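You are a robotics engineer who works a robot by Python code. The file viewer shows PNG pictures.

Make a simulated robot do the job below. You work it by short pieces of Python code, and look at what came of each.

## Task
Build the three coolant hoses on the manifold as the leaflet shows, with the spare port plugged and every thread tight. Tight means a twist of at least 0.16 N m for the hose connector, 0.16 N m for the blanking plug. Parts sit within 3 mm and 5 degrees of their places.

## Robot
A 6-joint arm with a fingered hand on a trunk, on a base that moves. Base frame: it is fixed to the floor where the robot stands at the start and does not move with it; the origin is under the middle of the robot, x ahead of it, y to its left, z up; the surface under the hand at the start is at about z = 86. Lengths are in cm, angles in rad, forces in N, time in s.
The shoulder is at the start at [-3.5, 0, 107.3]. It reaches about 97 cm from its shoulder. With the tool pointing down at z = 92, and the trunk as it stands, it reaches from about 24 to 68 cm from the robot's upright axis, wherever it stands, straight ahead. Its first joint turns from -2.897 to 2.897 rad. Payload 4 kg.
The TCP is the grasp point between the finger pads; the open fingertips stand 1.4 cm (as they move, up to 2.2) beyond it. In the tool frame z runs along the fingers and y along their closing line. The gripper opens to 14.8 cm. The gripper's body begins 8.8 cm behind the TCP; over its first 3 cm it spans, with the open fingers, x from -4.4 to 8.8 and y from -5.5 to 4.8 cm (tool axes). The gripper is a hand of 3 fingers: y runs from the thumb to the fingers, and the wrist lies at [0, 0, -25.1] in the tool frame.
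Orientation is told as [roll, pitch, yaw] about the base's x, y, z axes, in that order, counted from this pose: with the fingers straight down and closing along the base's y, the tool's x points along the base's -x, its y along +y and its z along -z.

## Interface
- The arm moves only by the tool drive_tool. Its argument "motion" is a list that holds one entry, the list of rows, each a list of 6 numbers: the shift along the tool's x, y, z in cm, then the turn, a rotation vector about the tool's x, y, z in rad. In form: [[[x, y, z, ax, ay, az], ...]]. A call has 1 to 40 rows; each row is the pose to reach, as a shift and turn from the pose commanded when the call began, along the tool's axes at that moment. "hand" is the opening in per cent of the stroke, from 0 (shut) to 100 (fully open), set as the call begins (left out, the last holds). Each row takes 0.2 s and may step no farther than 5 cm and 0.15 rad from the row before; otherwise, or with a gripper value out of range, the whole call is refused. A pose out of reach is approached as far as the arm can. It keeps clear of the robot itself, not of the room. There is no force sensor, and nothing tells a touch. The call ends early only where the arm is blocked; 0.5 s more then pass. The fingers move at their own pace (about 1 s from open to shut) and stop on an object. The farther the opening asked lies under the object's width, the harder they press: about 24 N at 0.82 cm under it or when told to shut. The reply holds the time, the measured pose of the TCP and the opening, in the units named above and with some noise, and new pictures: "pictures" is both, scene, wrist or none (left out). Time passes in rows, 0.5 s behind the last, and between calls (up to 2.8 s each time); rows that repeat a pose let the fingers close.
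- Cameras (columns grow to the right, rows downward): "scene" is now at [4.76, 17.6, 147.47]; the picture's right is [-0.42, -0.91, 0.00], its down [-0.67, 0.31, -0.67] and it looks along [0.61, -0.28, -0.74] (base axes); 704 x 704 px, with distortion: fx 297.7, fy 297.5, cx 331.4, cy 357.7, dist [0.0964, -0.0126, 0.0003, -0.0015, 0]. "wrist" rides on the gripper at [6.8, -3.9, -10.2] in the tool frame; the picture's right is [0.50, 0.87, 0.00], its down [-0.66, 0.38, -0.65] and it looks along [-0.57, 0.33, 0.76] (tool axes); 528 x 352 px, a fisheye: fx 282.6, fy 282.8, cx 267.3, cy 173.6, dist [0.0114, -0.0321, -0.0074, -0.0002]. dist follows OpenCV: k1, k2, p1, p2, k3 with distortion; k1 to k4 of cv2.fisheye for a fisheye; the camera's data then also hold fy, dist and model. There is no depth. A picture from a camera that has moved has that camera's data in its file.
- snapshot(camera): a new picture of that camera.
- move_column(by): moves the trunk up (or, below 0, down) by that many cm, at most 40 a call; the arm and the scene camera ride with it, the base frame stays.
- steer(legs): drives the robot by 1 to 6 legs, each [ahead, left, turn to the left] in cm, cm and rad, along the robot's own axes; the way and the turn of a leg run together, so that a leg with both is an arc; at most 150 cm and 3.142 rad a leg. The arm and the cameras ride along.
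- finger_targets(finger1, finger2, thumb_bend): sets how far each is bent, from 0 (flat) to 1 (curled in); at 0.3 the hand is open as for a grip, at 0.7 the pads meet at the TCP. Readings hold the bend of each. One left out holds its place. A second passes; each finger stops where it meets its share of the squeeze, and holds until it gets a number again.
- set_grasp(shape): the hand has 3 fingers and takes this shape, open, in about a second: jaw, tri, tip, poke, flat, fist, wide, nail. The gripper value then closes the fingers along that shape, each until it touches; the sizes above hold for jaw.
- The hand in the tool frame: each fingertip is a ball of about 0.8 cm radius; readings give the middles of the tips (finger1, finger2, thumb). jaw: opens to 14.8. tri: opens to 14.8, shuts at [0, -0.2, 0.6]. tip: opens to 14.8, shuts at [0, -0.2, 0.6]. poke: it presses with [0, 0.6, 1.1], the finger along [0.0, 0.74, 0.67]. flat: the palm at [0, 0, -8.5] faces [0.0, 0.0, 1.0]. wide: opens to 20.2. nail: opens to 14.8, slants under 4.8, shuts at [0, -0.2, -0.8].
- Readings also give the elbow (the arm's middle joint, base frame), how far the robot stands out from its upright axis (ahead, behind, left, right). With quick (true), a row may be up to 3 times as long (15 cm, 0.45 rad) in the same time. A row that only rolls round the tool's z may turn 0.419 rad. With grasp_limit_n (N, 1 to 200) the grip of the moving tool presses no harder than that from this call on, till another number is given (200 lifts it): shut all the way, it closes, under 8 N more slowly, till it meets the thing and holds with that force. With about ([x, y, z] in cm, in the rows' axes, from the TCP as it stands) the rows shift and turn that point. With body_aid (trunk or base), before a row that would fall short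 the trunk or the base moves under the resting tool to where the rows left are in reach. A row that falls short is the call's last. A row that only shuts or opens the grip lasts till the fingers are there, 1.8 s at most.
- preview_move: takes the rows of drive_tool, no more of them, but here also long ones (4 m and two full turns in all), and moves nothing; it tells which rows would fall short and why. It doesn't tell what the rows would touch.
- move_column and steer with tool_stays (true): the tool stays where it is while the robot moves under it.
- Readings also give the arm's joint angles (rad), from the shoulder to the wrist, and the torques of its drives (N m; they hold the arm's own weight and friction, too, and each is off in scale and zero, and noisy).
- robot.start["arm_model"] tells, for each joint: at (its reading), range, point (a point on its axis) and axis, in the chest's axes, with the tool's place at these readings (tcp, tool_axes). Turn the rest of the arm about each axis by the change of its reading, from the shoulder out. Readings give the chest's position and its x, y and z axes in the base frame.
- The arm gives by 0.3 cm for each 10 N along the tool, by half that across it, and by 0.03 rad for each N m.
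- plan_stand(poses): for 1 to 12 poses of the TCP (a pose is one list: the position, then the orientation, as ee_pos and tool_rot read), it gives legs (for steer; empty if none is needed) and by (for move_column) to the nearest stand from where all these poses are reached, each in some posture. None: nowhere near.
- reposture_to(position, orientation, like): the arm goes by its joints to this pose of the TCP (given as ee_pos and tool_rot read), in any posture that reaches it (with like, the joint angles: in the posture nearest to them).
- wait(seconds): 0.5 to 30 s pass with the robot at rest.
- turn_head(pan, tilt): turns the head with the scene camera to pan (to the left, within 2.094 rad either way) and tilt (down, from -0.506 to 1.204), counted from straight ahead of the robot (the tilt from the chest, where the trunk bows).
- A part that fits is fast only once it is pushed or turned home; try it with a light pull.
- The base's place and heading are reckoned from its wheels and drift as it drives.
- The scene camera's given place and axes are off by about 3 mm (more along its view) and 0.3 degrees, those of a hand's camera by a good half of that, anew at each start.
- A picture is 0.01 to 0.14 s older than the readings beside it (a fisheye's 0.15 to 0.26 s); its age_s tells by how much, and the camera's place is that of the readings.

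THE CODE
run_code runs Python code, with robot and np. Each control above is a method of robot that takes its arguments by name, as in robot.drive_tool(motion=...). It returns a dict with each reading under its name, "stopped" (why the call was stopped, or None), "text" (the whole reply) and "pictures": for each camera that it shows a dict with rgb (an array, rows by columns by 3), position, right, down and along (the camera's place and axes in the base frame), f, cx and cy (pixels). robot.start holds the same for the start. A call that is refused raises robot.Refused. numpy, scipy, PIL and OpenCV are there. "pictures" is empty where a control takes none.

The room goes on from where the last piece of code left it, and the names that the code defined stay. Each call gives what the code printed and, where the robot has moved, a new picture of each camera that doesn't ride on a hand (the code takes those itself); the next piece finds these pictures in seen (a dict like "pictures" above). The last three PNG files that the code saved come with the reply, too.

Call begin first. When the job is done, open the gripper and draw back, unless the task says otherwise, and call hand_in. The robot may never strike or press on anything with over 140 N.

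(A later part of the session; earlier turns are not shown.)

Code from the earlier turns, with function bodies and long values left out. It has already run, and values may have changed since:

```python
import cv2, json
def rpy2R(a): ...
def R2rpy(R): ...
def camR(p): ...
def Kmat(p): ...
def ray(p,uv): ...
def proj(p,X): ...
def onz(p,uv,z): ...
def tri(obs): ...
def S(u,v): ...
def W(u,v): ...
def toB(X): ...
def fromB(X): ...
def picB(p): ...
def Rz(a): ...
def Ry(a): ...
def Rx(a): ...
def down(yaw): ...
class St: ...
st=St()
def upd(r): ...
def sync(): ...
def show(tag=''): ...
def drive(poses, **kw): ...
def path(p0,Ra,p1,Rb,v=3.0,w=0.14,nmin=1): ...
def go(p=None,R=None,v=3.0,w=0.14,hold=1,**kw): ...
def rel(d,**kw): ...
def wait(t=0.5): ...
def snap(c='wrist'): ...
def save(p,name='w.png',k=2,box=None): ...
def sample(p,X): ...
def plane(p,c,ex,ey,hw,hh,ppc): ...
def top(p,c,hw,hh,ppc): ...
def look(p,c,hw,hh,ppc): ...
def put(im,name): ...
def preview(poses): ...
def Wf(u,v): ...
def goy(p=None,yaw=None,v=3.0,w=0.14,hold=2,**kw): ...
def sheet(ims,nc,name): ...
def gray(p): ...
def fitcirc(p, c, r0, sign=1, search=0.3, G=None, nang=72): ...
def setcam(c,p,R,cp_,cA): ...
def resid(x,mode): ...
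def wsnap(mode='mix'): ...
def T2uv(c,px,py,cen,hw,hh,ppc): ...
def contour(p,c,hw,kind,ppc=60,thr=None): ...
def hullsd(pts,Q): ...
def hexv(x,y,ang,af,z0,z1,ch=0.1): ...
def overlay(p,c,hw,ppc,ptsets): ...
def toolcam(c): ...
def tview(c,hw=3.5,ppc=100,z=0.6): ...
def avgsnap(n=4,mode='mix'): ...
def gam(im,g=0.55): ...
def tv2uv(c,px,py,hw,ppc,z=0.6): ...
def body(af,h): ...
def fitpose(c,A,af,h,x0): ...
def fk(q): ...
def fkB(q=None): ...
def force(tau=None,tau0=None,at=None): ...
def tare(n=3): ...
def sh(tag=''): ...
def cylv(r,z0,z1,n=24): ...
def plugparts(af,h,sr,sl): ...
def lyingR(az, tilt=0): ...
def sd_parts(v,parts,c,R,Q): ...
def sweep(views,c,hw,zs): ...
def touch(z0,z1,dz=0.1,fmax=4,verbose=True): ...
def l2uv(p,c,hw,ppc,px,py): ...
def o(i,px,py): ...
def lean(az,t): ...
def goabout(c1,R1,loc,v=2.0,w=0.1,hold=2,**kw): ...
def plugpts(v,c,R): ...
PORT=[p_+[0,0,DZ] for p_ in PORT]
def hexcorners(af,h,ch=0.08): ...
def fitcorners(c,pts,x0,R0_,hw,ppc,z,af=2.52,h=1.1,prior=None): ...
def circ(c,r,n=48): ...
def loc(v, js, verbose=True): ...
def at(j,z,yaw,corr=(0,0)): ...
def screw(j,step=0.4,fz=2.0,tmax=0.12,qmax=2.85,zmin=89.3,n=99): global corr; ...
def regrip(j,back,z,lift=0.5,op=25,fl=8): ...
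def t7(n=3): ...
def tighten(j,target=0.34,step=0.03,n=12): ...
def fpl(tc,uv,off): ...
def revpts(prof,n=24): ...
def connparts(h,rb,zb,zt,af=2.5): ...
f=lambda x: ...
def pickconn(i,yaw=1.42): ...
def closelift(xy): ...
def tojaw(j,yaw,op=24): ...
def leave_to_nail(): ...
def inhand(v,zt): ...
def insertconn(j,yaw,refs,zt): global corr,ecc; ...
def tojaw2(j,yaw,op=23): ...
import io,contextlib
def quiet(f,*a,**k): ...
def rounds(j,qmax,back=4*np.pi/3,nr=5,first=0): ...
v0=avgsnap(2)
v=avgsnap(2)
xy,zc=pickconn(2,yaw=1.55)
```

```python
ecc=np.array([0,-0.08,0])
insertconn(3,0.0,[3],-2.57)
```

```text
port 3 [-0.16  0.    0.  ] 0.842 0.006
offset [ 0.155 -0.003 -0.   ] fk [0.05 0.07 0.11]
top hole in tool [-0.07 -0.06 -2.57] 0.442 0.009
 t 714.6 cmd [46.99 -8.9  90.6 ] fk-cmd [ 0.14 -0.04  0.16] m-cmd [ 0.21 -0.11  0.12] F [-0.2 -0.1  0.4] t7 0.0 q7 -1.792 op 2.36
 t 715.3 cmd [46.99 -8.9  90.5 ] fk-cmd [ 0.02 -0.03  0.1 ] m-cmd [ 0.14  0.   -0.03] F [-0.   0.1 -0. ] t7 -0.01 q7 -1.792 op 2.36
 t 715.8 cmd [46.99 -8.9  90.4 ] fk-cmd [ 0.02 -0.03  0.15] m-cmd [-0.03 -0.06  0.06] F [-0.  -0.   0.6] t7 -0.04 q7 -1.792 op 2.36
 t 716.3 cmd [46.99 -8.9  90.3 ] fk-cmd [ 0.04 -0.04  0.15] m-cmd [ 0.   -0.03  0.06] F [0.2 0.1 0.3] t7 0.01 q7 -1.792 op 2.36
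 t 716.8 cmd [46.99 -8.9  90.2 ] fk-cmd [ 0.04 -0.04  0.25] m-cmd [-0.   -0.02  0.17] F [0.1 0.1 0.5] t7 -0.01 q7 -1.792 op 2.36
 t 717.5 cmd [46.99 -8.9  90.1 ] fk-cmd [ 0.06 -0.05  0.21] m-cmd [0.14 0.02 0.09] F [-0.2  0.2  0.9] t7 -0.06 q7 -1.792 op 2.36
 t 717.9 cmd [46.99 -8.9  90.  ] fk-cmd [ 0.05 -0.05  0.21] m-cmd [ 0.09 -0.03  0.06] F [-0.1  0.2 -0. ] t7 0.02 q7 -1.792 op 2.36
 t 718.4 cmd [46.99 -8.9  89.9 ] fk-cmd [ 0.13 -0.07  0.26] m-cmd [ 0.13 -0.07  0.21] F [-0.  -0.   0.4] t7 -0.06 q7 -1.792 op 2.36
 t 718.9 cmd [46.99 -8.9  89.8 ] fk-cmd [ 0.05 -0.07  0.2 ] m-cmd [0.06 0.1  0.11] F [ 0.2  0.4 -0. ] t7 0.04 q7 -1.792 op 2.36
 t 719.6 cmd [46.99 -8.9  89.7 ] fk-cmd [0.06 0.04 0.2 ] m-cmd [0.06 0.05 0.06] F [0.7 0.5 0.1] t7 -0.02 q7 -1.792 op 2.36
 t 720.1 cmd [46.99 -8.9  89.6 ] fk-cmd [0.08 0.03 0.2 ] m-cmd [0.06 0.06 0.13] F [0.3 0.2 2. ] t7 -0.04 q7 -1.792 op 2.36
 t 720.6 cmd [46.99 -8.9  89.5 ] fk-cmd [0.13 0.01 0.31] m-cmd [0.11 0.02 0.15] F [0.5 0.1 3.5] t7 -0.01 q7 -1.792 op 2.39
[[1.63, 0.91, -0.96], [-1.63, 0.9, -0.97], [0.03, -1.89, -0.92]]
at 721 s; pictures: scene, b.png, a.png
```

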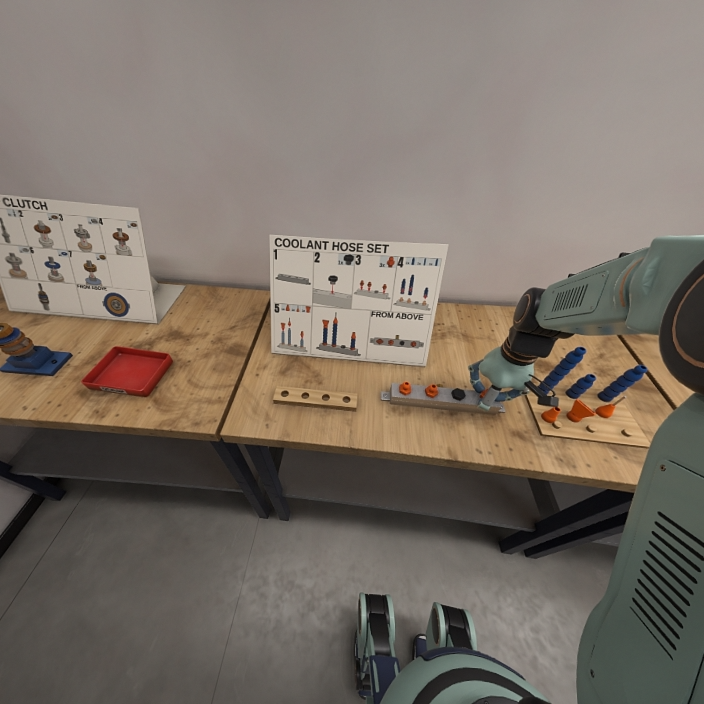

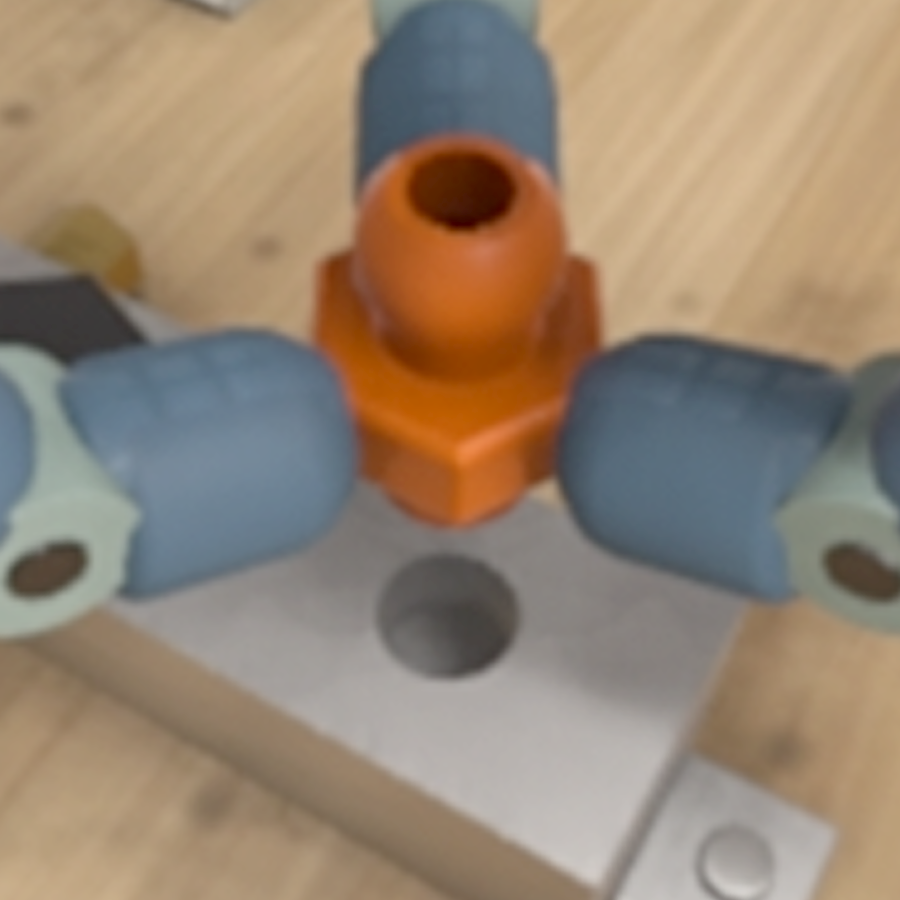

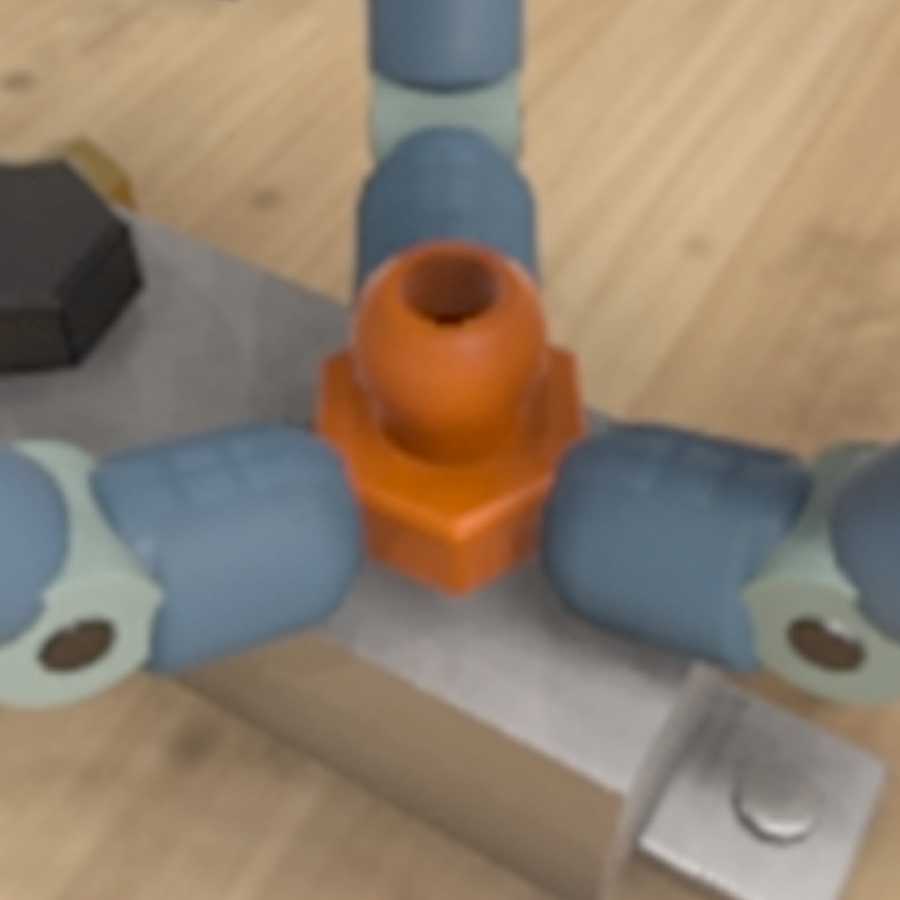

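```python
tojaw2(3,np.pi/3+0.03)
ecc=np.array([0.0,-0.02,0]); corr=np.array([-0.06,0.02])
goy(at(3,93,st.yaw,corr),v=1.0,hold=0); goy(at(3,91.1,st.yaw,corr),v=0.5,hold=2); tare(2)
goy(hand=0,grasp_limit_n=7,hold=6); sh(); print(st.r['fingertips'])
for k in range(3):
    if force()[2]<2: goy(at(3,st.cp[2]-0.05,st.yaw,corr),hold=0); sh()
res=quiet(screw,3,step=0.42,zmin=90.88,fz=2.0,qmax=2.4); print(res)
if res=='range': rounds(3,2.4,back=5*np.pi/3,first=1)
```

```text
t 733.8 cmd [47.07 -8.93 91.1 ] fk-cmd [0.09 0.06 0.18] m-cmd [ 0.21 -0.04  0.1 ] F [-0.6 -0.9 -0. ] t7 0.03 q7 -2.868 op 2.2
[[1.71, 0.97, 0.57], [-1.59, 0.86, 0.55], [0.01, -1.86, 0.54]]
 t 734.1 cmd [47.07 -8.93 91.05] fk-cmd [0.09 0.06 0.23] m-cmd [ 0.21 -0.04  0.15] F [-0.7 -0.9 -0.4] t7 -0.02 q7 -2.868 op 2.2
 t 734.6 cmd [47.07 -8.93 91.  ] fk-cmd [ 0.13 -0.05  0.29] m-cmd [ 0.21 -0.05  0.16] F [-0.2 -0.7  1.4] t7 0.0 q7 -2.869 op 2.22
 t 734.8 cmd [47.07 -8.93 90.95] fk-cmd [ 0.08 -0.04  0.33] m-cmd [ 0.2  -0.04  0.22] F [-0.6 -0.6  2.3] t7 0.0 q7 -2.869 op 2.23
yaw 0.66 q7 -2.44 z 90.95 fkz 91.16 corr [-0.06  0.02] F [-0.2  0.1  2.8] t7 0.05 op 2.35
yaw -0.60 q7 -1.18 z 91.00 fkz 91.11 corr [-0.05  0.02] F [ 0.3 -0.7  2.2] t7 -0.01 op 2.28
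yaw -1.86 q7 0.08 z 90.98 fkz 91.11 corr [-0.05  0.02] F [-0.  -2.3  2.3] t7 0.0 op 2.2
yaw -3.12 q7 1.33 z 90.92 fkz 91.12 corr [-0.05  0.  ] F [-2.3 -0.2  0.1] t7 0.0 op 2.26
yaw -4.19 q7 2.41 z 90.88 fkz 91.06 corr [-0.07  0.01] F [-0.1 -0.   0. ] t7 0.04 op 2.34
yaw -4.19 q7 2.41 z 90.88 fkz 91.06 corr [-0.07  0.01] F [-0.1 -0.   0. ] t7 0.04 op 2.34
range
regrip t 757.4 cmd [47.06 -8.94 90.93] fk-cmd [0.05 0.01 0.17] m-cmd [ 0.03 -0.01  0.14] F [-1.1  1.  -1.8] t7 -0.01 q7 -2.833 op 2.46
[[1.65, 0.84, 0.58], [-1.6, 0.92, 0.53], [0.01, -1.96, 0.51]]
yaw 0.62 q7 -2.42 z 90.90 fkz 91.08 corr [-0.08  0.01] F [ 0.1  0.7 -0.7] t7 0.01 op 2.46
yaw -0.64 q7 -1.16 z 90.87 fkz 90.96 corr [-0.08  0.01] F [-0.1  1.8 -0.4] t7 0.0 op 2.52
yaw -1.90 q7 0.11 z 90.87 fkz 91.00 corr [-0.08  0.03] F [ 0.1 -0.3  0. ] t7 0.01 op 2.53
yaw -3.16 q7 1.37 z 90.87 fkz 91.00 corr [-0.08  0.03] F [-2.7 -0.4 -4.7] t7 0.03 op 2.49
yaw -4.19 q7 2.39 z 90.87 fkz 90.96 corr [-0.12  0.03] F [-1.2  0.4 -3. ] t7 -0.01 op 2.49
yaw -4.19 q7 2.39 z 90.87 fkz 90.96 corr [-0.12  0.03] F [-1.2  0.4 -3. ] t7 -0.01 op 2.49
range
regrip t 780.3 cmd [47.01 -8.92 90.89] fk-cmd [ 0.1  -0.03  0.12] m-cmd [ 0.08 -0.05  0.15] F [ 0.8 -0.1 -0.7] t7 0.03 q7 -2.84 op 2.19
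[[1.56, 0.85, 0.57], [-1.63, 0.99, 0.64], [0.03, -1.76, 0.56]]
yaw 0.85 q7 -2.63 z 90.87 fkz 90.96 corr [-0.13  0.03] F [-0.1 -0.1 -0.1] t7 0.05 op 2.18
yaw 0.25 q7 -2.04 z 90.87 fkz 90.96 corr [-0.13  0.03] F [-0.1 -0.2 -0.1] t7 -0.02 op 2.14
yaw -0.35 q7 -1.44 z 90.87 fkz 90.96 corr [-0.13  0.03] F [ 0.1 -0.1  0.3] t7 0.07 op 2.18
yaw -0.95 q7 -0.83 z 90.87 fkz 91.01 corr [-0.13  0.03] F [ 0.6 -0.1  0.3] t7 0.06 op 2.19
yaw -1.55 q7 -0.24 z 90.87 fkz 91.00 corr [-0.13  0.03] F [ 0.2 -0.1 -5.6] t7 0.05 op 2.18
yaw -2.15 q7 0.36 z 90.87 fkz 91.00 corr [-0.12  0.03] F [ 1.9  0.  -2.6] t7 0.03 op 2.18
yaw -2.75 q7 0.96 z 90.87 fkz 90.99 corr [-0.1   0.03] F [ 0.2  0.1 -2.8] t7 0.03 op 2.22
yaw -3.35 q7 1.56 z 90.87 fkz 90.98 corr [-0.11  0.03] F [ 1.3 -0.3 -8.3] t7 0.05 op 2.21
yaw -3.95 q7 2.16 z 90.87 fkz 91.00 corr [-0.08  0.03] F [-0.1  0.1 -5.4] t7 0.04 op 2.16
yaw -4.20 q7 2.40 z 90.87 fkz 91.05 corr [-0.08  0.03] F [-0.9 -0.  -8.1] t7 0.05 op 2.16
range
regrip t 812.6 cmd [47.05 -8.92 90.89] fk-cmd [0.13 0.01 0.07] m-cmd [ 0.12  0.04 -0.14] F [ 0.3  0.1 -1.9] t7 0.03 q7 -2.822 op 2.22
[[1.51, 0.9, 0.51], [-1.47, 0.93, 0.49], [0.03, -1.84, 0.55]]
yaw 0.83 q7 -2.62 z 90.87 fkz 90.96 corr [-0.08  0.03] F [-0.4  0.2 -1.8] t7 0.04 op 2.21
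yaw 0.23 q7 -2.02 z 90.87 fkz 90.96 corr [-0.06  0.03] F [-0.4  0.  -3.6] t7 0.03 op 2.18
yaw -0.37 q7 -1.42 z 90.87 fkz 91.04 corr [-0.06  0.03] F [-0.8 -0.1 -6.1] t7 0.04 op 2.18
yaw -0.97 q7 -0.83 z 90.87 fkz 91.05 corr [-0.06  0.03] F [-1.4 -0.  -8.3] t7 0.04 op 2.14
yaw -1.57 q7 -0.23 z 90.87 fkz 90.98 corr [-0.08  0.  ] F [-0.9 -0.9 -9.6] t7 0.01 op 2.11
yaw -1.97 q7 0.18 z 90.87 fkz 91.00 corr [-0.1  -0.02] F [-1.6 -3.9 -6.9] t7 0.16 op 2.11
torque
[[1.73, 0.75, 0.57], [-1.46, 0.99, 0.66], [0.02, -1.79, 0.53]]
at 826 s; pictures: scene, a.png
```

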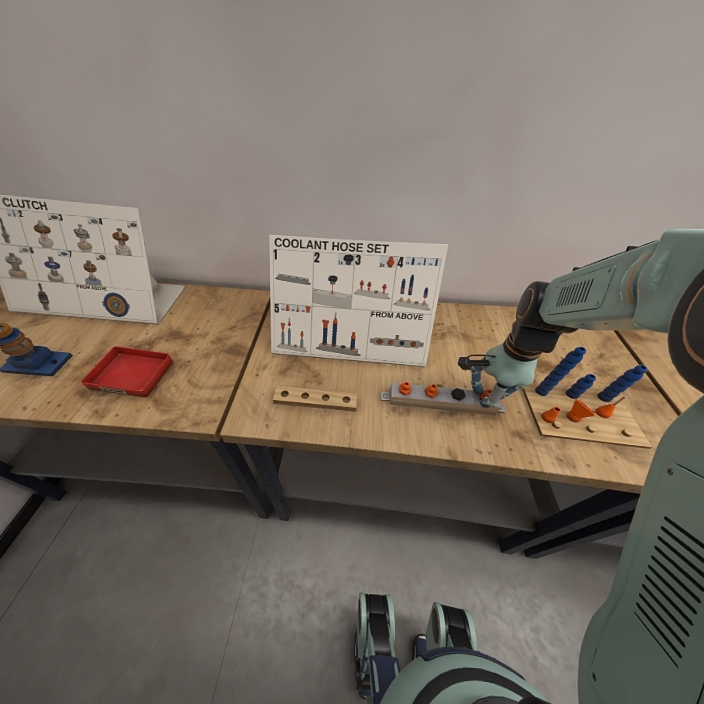

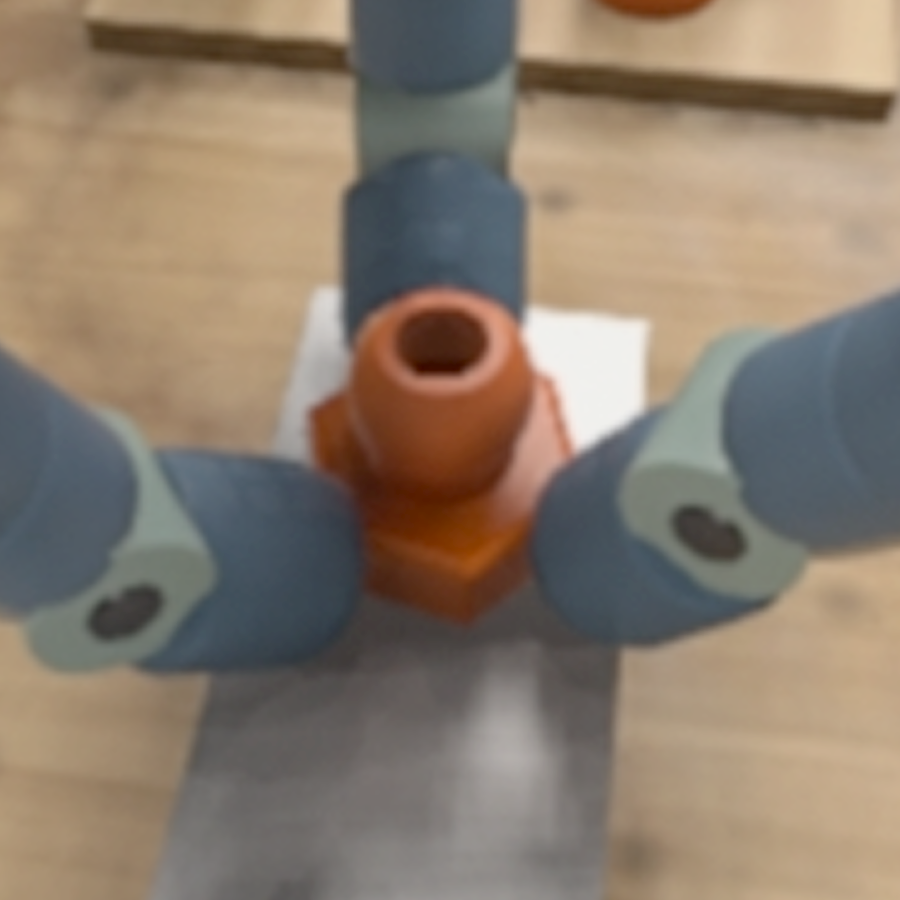

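```python
h=tighten(3,target=0.285,step=0.045,n=8)
goy(hand=23,hold=3); print('after release',t7(2))
goy([*st.cp[:2],96],v=1.0,hold=0)
corr=np.array([-0.04,0.0])
goy(at(0,96,-np.pi/2-0.05,corr),-np.pi/2-0.05,hold=3)
v=avgsnap(2); put(gam(top(v,PORT[0]+[0,0,1.0],3,3,120),0.7),'a.png')
```

```text
yaw -2.011 q7 0.215 t7 0.220 F [-1.  -3.9 -6.5] op 2.1 [[1.73, 0.75, 0.57], [-1.5, 0.93, 0.58], [0.02, -1.79, 0.53]]
yaw -2.056 q7 0.262 t7 0.277 F [-1.4 -3.5 -6.3] op 2.1 [[1.58, 0.89, 0.6], [-1.5, 0.93, 0.58], [0.02, -1.79, 0.53]]
yaw -2.101 q7 0.307 t7 0.280 F [-1.1 -3.5 -6.8] op 2.1 [[1.58, 0.89, 0.6], [-1.5, 0.93, 0.58], [0.02, -1.79, 0.53]]
yaw -2.146 q7 0.349 t7 0.273 F [-1.  -1.4 -6.5] op 2.1 [[1.58, 1.02, 0.58], [-1.5, 0.93, 0.58], [0.02, -1.79, 0.53]]
yaw -2.191 q7 0.394 t7 0.293 F [-0.9 -3.6 -5.6] op 2.1 [[1.58, 1.02, 0.58], [-1.5, 0.93, 0.58], [0.02, -1.79, 0.53]]
after release -0.03
at 840 s; pictures: scene, a.png
```

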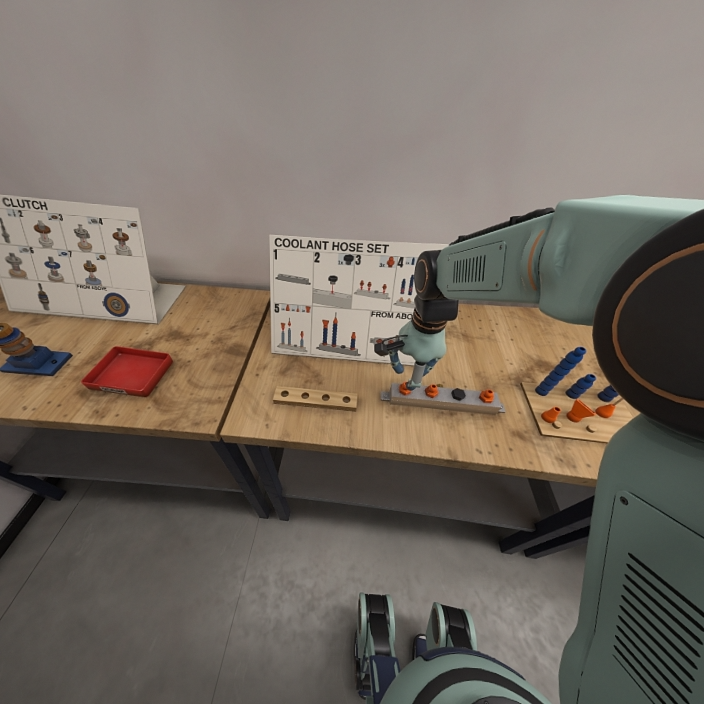

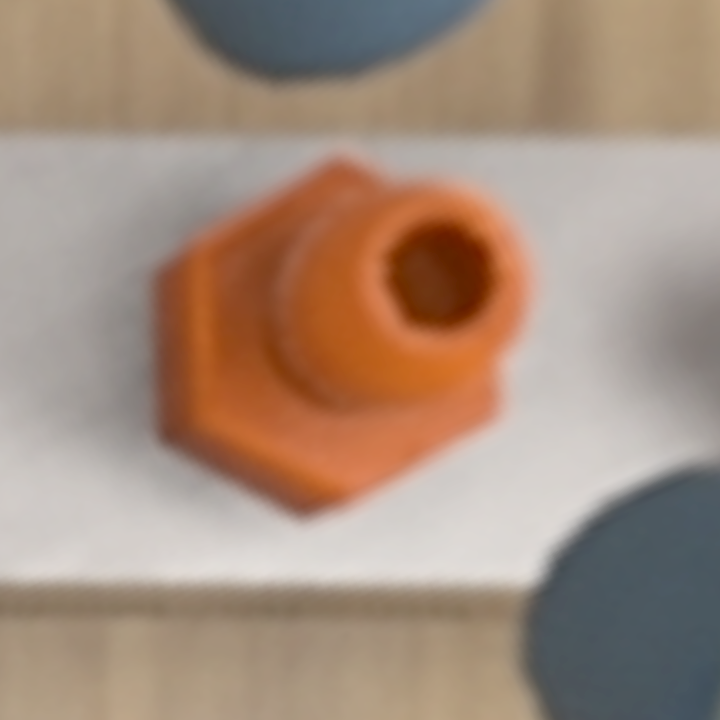

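```python
sh(); goy(at(0,93.5,st.yaw,corr),-np.pi/2,v=1.0,hold=3,hand=22); sh(); v=avgsnap(2); print(fitcirc(v,PORT[0]+[0,0,2.77],0.44,search=0.25))
goy(at(0,91.1,st.yaw,corr),v=0.6,hold=0); goy(at(0,90.9,st.yaw,corr),v=0.2,hold=2); tare(2); v0=avgsnap(2)
goy(hand=0,grasp_limit_n=14,hold=6); sh(); print(st.r['fingertips'])
h=tighten(0,target=0.27,step=0.045,n=8)
wait(0.5); v=avgsnap(2); sheet([gam(top(k,PORT[0]+[0,0,1.0],3,3,120),0.7) for k in(v0,v)],2,'a.png')
```

```text
t 839.5 cmd [47.21  9.04 96.  ] fk-cmd [-0.23 -0.16  0.24] m-cmd [-0.16 -0.05  0.11] F [-0.1 -0.5  0.5] t7 -0.03 q7 0.25 op 3.44
 t 840.8 cmd [47.21  9.04 93.5 ] fk-cmd [-0.04 -0.01  0.12] m-cmd [ 0.14 -0.05  0.14] F [ 0.1 -0.5 -0.2] t7 -0.01 q7 0.201 op 3.22
(array([47.273,  9.087, 91.97 ]), np.float64(0.42662360376735503), np.float64(0.007897721240087118))
 t 845.9 cmd [47.21  9.04 90.9 ] fk-cmd [-0.08 -0.    0.17] m-cmd [0.04 0.04 0.04] F [-0.8 -0.2 -1.3] t7 0.02 q7 0.202 op 2.27
[[1.55, 0.9, 0.52], [-1.64, 0.89, 0.49], [0.05, -1.8, 0.51]]
yaw -1.616 q7 0.244 t7 0.020 F [ 0.  -1.   0.1] op 2.27 [[1.55, 0.9, 0.52], [-1.49, 1.06, 0.5], [0.05, -1.8, 0.51]]
yaw -1.661 q7 0.283 t7 0.097 F [ 0.1 -1.1  0.6] op 2.27 [[1.7, 0.91, 0.47], [-1.49, 1.06, 0.5], [0.05, -1.8, 0.51]]
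yaw -1.706 q7 0.326 t7 0.220 F [ 0.1 -2.9  0.9] op 2.23 [[1.66, 0.87, 0.59], [-1.49, 1.06, 0.5], [0.06, -1.73, 0.45]]
yaw -1.751 q7 0.365 t7 0.253 F [ 0.7 -3.2  0.2] op 2.23 [[1.55, 0.89, 0.48], [-1.49, 1.06, 0.5], [0.04, -1.69, 0.46]]
yaw -1.796 q7 0.410 t7 0.260 F [ 0.4 -0.7  0.6] op 2.24 [[1.55, 0.89, 0.48], [-1.66, 0.96, 0.55], [0.03, -1.62, 0.63]]
yaw -1.841 q7 0.457 t7 0.277 F [ 0.5 -1.2  0.5] op 2.24 [[1.55, 0.89, 0.48], [-1.66, 0.96, 0.55], [0.03, -1.62, 0.63]]
at 856 s; pictures: scene, a.png
```

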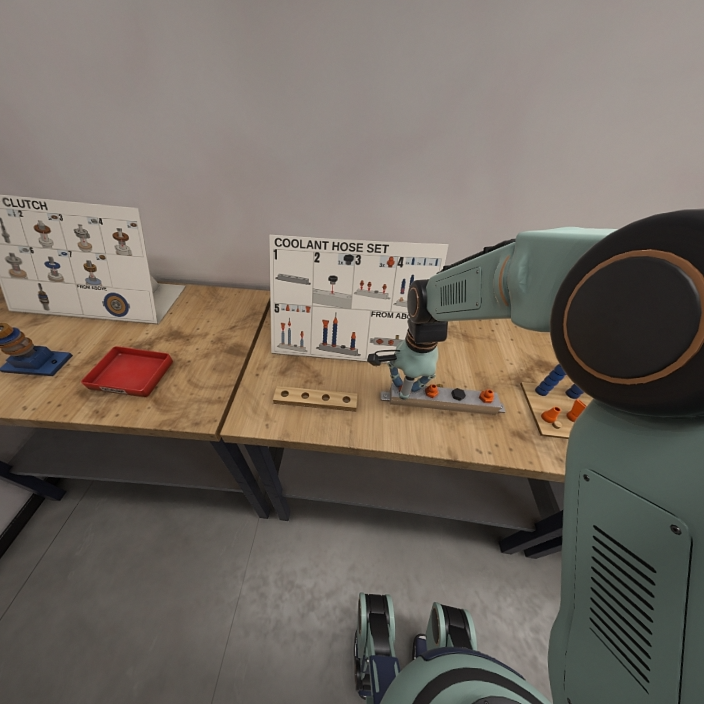

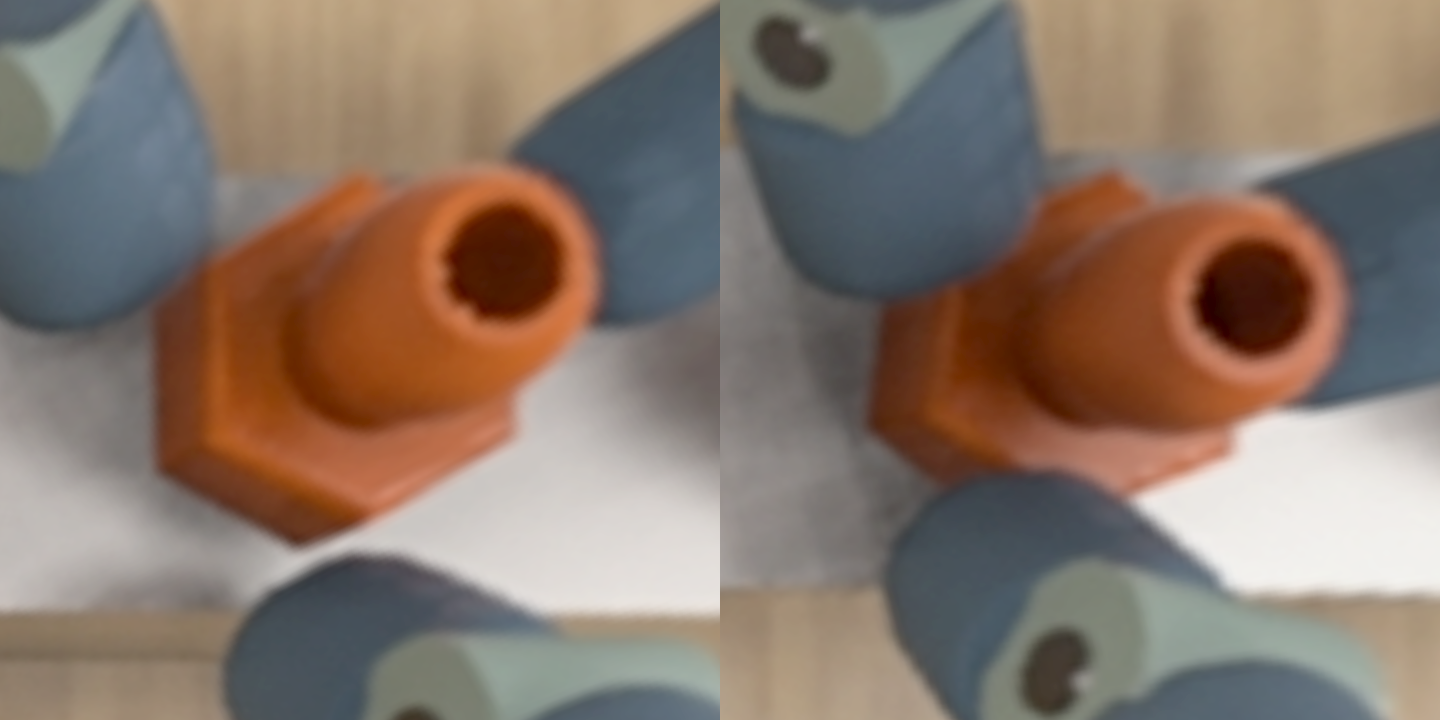

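```python
goy(hand=22,hold=3)
goy([*st.cp[:2],97],v=1.0,hold=0)
goy([44,0,108],-0.524,hand=100,hold=0)
HB=[]
for pp,yw in [([46,-22,106],-0.524),([46,-32,106],-0.524),([52,-26,107],0.6),([52,-28,107],-2.09)]:
    goy(pp,yw,hold=5); sh(); HB.append(avgsnap(2))
sheet([c['rgb'][::-1,::-1] for c in HB],2,'a.png')
sheet([look(c,[50,-28,91],12,10,32) for c in HB],2,'b.png')
```

```text
t 864.5 cmd [ 46. -22. 106.] fk-cmd [0.14 0.03 0.3 ] m-cmd [ 0.13 -0.01  0.18] F [ 0.2  0.7 -0.6] t7 0.02 q7 -1.532 op 14.74
 t 866.4 cmd [ 46. -32. 106.] fk-cmd [0.04 0.05 0.07] m-cmd [ 0.09  0.08 -0.06] F [ 0.4  0.8 -3.1] t7 -0.01 q7 -1.695 op 14.74
 t 869.3 cmd [ 52. -26. 107.] fk-cmd [0.08 0.1  0.1 ] m-cmd [0.15 0.06 0.08] F [ 0.3  0.8 -3.9] t7 0.05 q7 -2.662 op 14.74
 t 874.4 cmd [ 52. -28. 107.] fk-cmd [0.15 0.1  0.12] m-cmd [0.09 0.06 0.04] F [ 0.4  0.4 -4.8] t7 -0.03 q7 -0.003 op 14.74
at 874 s; pictures: scene, a.png, b.png
```

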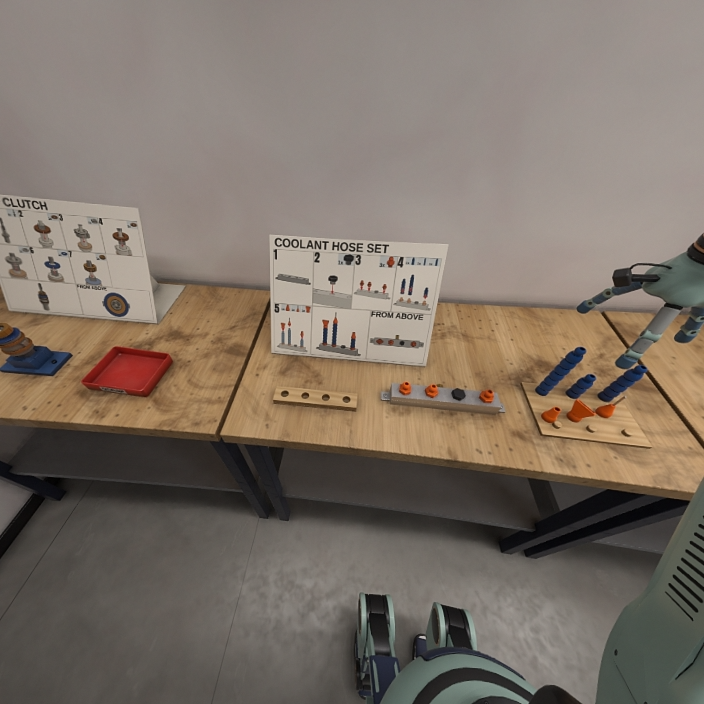

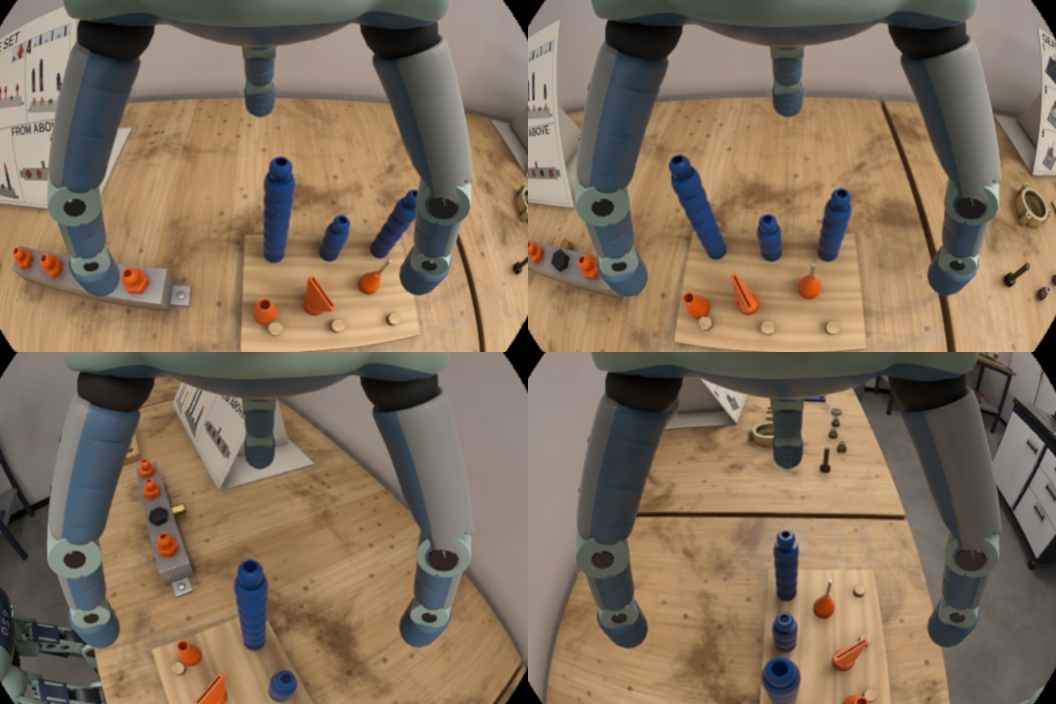

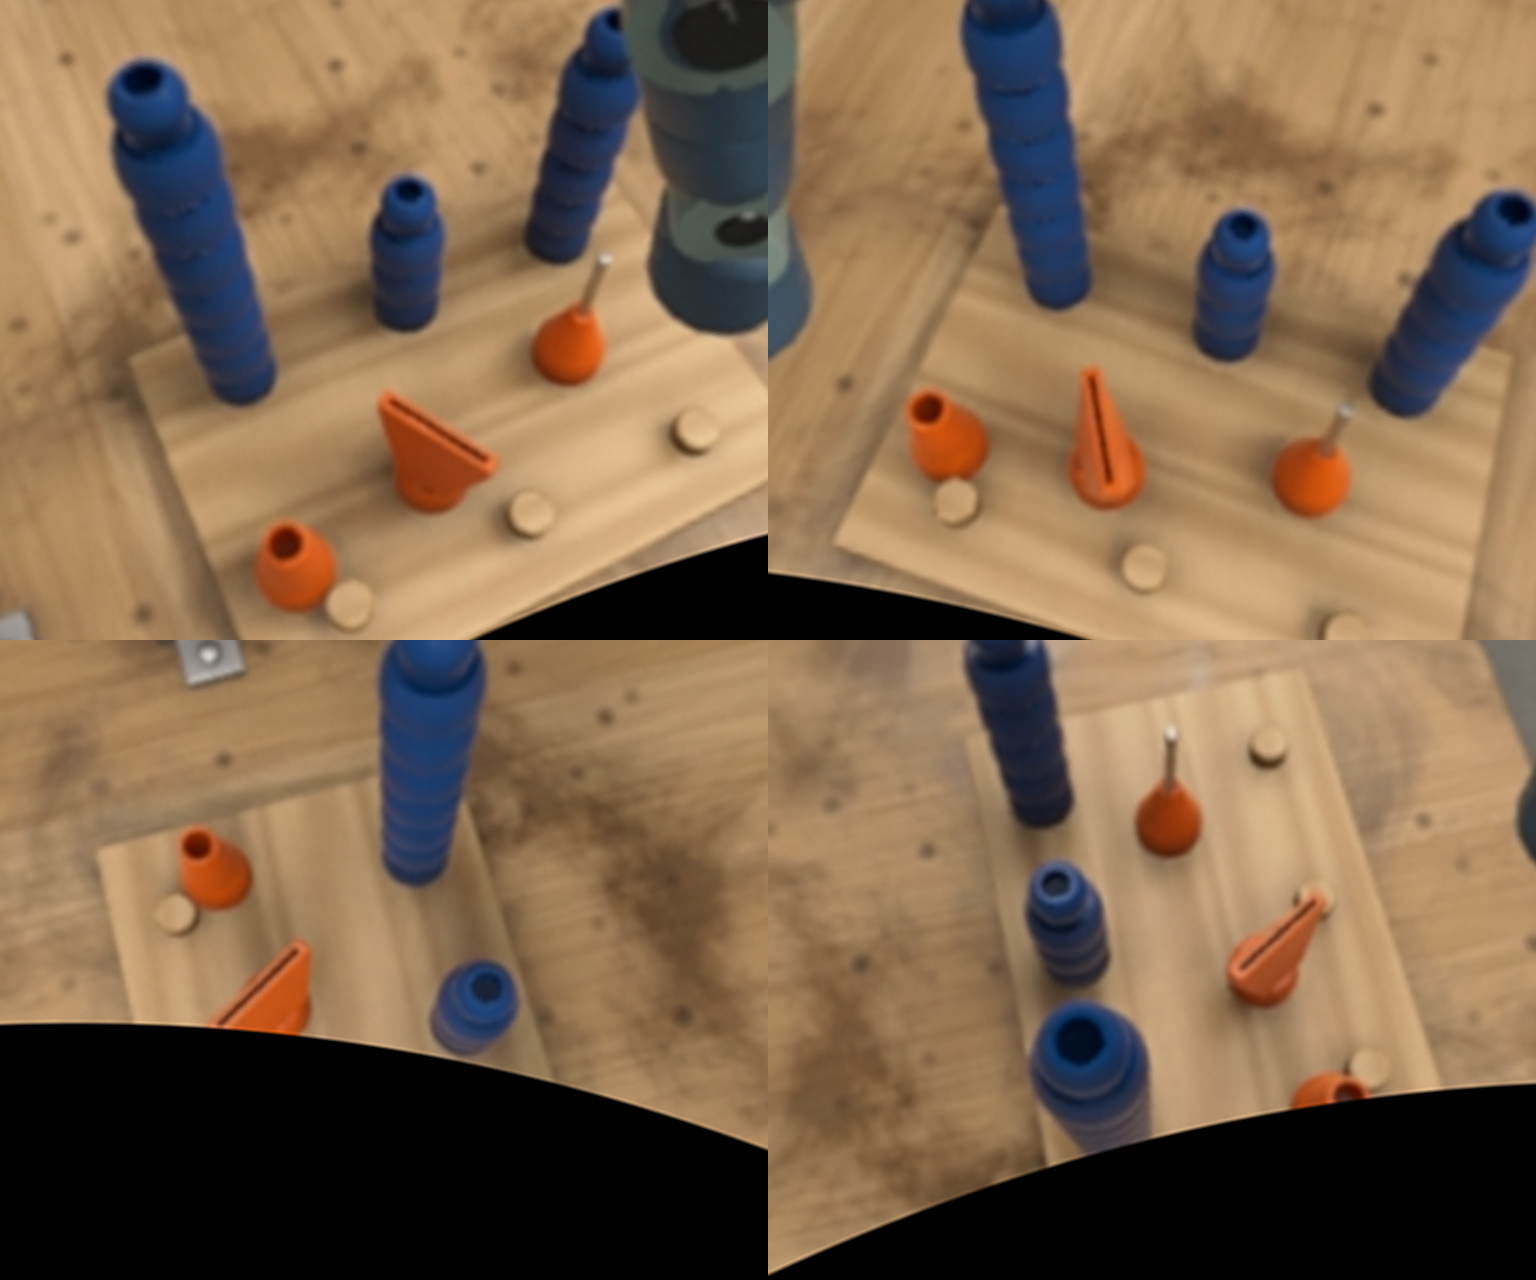

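```python
def l2uv2(p,c,hw,hh,ppc,px,py):
    c=np.array(c,float); d=c-p['position']; d/=np.linalg.norm(d); ex=np.cross(d,[0,0,1]); ex/=np.linalg.norm(ex); ey=np.cross(d,ex)
    return proj(p,c+((px+.5)/ppc-hw)*ex+((py+.5)/ppc-hh)*ey)[0]
def o(i,px,py): return (HB[i],l2uv2(HB[i],[50,-28,91],12,10,32,px-768*(i%2),py-640*(i//2)))
def oraw(i,px,py): return (HB[i],(527-(px-528*(i%2)),351-(py-352*(i//2))))
for n_,ob in [('long top',[o(0,142,79),oraw(1,678,160),oraw(2,251,567),o(3,1080,1041)]),
  ('short top',[o(0,409,190),o(1,1243,226),o(2,486,989),o(3,1056,884)]),
  ('med top',[o(1,1514,210),oraw(3,786,536),oraw(0,414,194)]),
  ('round top',[o(0,286,542),o(1,927,408),o(2,197,845)]),
  ('needle tip',[o(0,605,260),o(1,1346,411),o(3,1171,734)]),
  ('flare far',[o(0,388,400),o(1,1091,374),o(2,299,948),o(3,1242,969)]),
  ('flare near',[o(0,490,463),o(1,1108,487),o(3,1316,899)]),
  ('peg1',[o(0,350,606),o(1,957,502),o(2,175,914),o(3,1369,1068)]),
  ('peg2',[o(0,532,515),o(1,1144,568)]),
  ('peg3',[o(0,696,430),o(3,1268,745)]),
  ('board near-left',[o(1,835,541),o(2,98,849)]),
  ('board far-right',[o(1,1510,357),o(3,966,743)]),
  ]:
    print(n_,*tri(ob))
```

```text
long top [ 52.456 -23.55  101.667] [array([-0.6,  0.9]), array([-0.4, -0.9]), array([1. , 0.3]), array([ 0.9, -0.5])]
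short top [ 52.365 -30.045  93.748] [array([-0.3,  0.5]), array([-0.4, -0.9]), array([0.4, 0.8]), array([0.4, 0.2])]
med top [ 52.329 -36.359  97.732] [array([ 1.5, -1.5]), array([1. , 0.3]), array([-1.3,  0.5])]
round top [ 45.18  -22.467  90.431] [array([0.2, 0.6]), array([-0.7, -0.6]), array([0.3, 0.5])]
needle tip [ 47.865 -34.22   93.333] [array([-0.4,  1. ]), array([ 0.1, -1. ]), array([ 0. , -0.3])]
flare far [ 47.479 -26.928  91.278] [array([-0.7,  0.8]), array([-0.1, -0.8]), array([1.1, 0.2]), array([ 1. , -0.4])]
flare near [ 44.445 -28.606  91.226] [array([0. , 0.7]), array([-0.5, -0.3]), array([-0.4, -0.4])]
peg1 [ 43.388 -23.542  87.196] [array([-0.3,  0.7]), array([-0.3, -0.6]), array([0.4, 0.2]), array([ 0.2, -0.3])]
peg2 [ 43.313 -29.98   87.293] [array([0. , 0.6]), array([ 0. , -0.6])]
peg3 [ 43.303 -36.474  87.23 ] [array([-0.2,  0.1]), array([-0. , -0.2])]
board near-left [ 41.106 -20.093  86.546] [array([-0.3, -0.1]), array([0.1, 0.3])]
board far-right [ 54.747 -39.938  86.467] [array([ 0.6, -0.6]), array([0.4, 0.7])]
at 874 s; pictures: none, as the robot has not moved
```

```python
goy([40,-28,107],-0.524,hold=0)
Rs=Ry(-0.6)@down(-0.524)
go([36,-28,102],Rs,hold=0); go([37,-26,93],Rs,v=1.5,hold=5); sv1=avgsnap(3)
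go([37,-33,93],Rs,v=1.5,hold=5); sv2=avgsnap(3)
def side(p,c,hw,hh,ppc):
    d=np.array(c,float)-p['position']; d[2]=0; d/=np.linalg.norm(d); return plane(p,c,np.cross(d,[0,0,1]),[0,0,-1],hw,hh,ppc)
def ruled(im,c,hh,ppc,hw):
    im=im.copy()
    for z in range(int(np.ceil(c[2]-hh)),int(c[2]+hh)+1):
        y=int((c[2]+hh-z)*ppc); cv2.line(im,(0,y),(15,y),(255,255,255),1); cv2.putText(im,str(z),(17,y+4),0,0.4,(255,255,255))
    cv2.line(im,(int(hw*ppc),0),(int(hw*ppc),12),(0,255,0),1)
    return im
HOSE={'long':np.array([52.44,-23.55,101.67]),'short':np.array([52.38,-30.0,93.73]),'med':np.array([52.33,-36.4,97.72])}
ims=[]
for v,k in((sv1,'long'),(sv1,'short'),(sv2,'short'),(sv2,'med')):
    c=[*HOSE[k][:2],94]; ims.append(ruled(gam(side(v,c,2.5,8.5,65),0.7),c,8.5,65,2.5))
sheet(ims,4,'a.png')
NOZ={'round':np.array([45.18,-22.47]),'flare':np.array([45.96,-27.77]),'needle':np.array([47.865,-34.22])}
ims=[]
for v,k in((sv1,'round'),(sv1,'flare'),(sv2,'flare'),(sv2,'needle')):
    c=[*NOZ[k],89.7]; ims.append(ruled(gam(side(v,c,2.3,4.2,100),0.8),c,4.2,100,2.3))
sheet(ims,4,'b.png')
```

```text
at 882 s; pictures: scene, a.png, b.png
```

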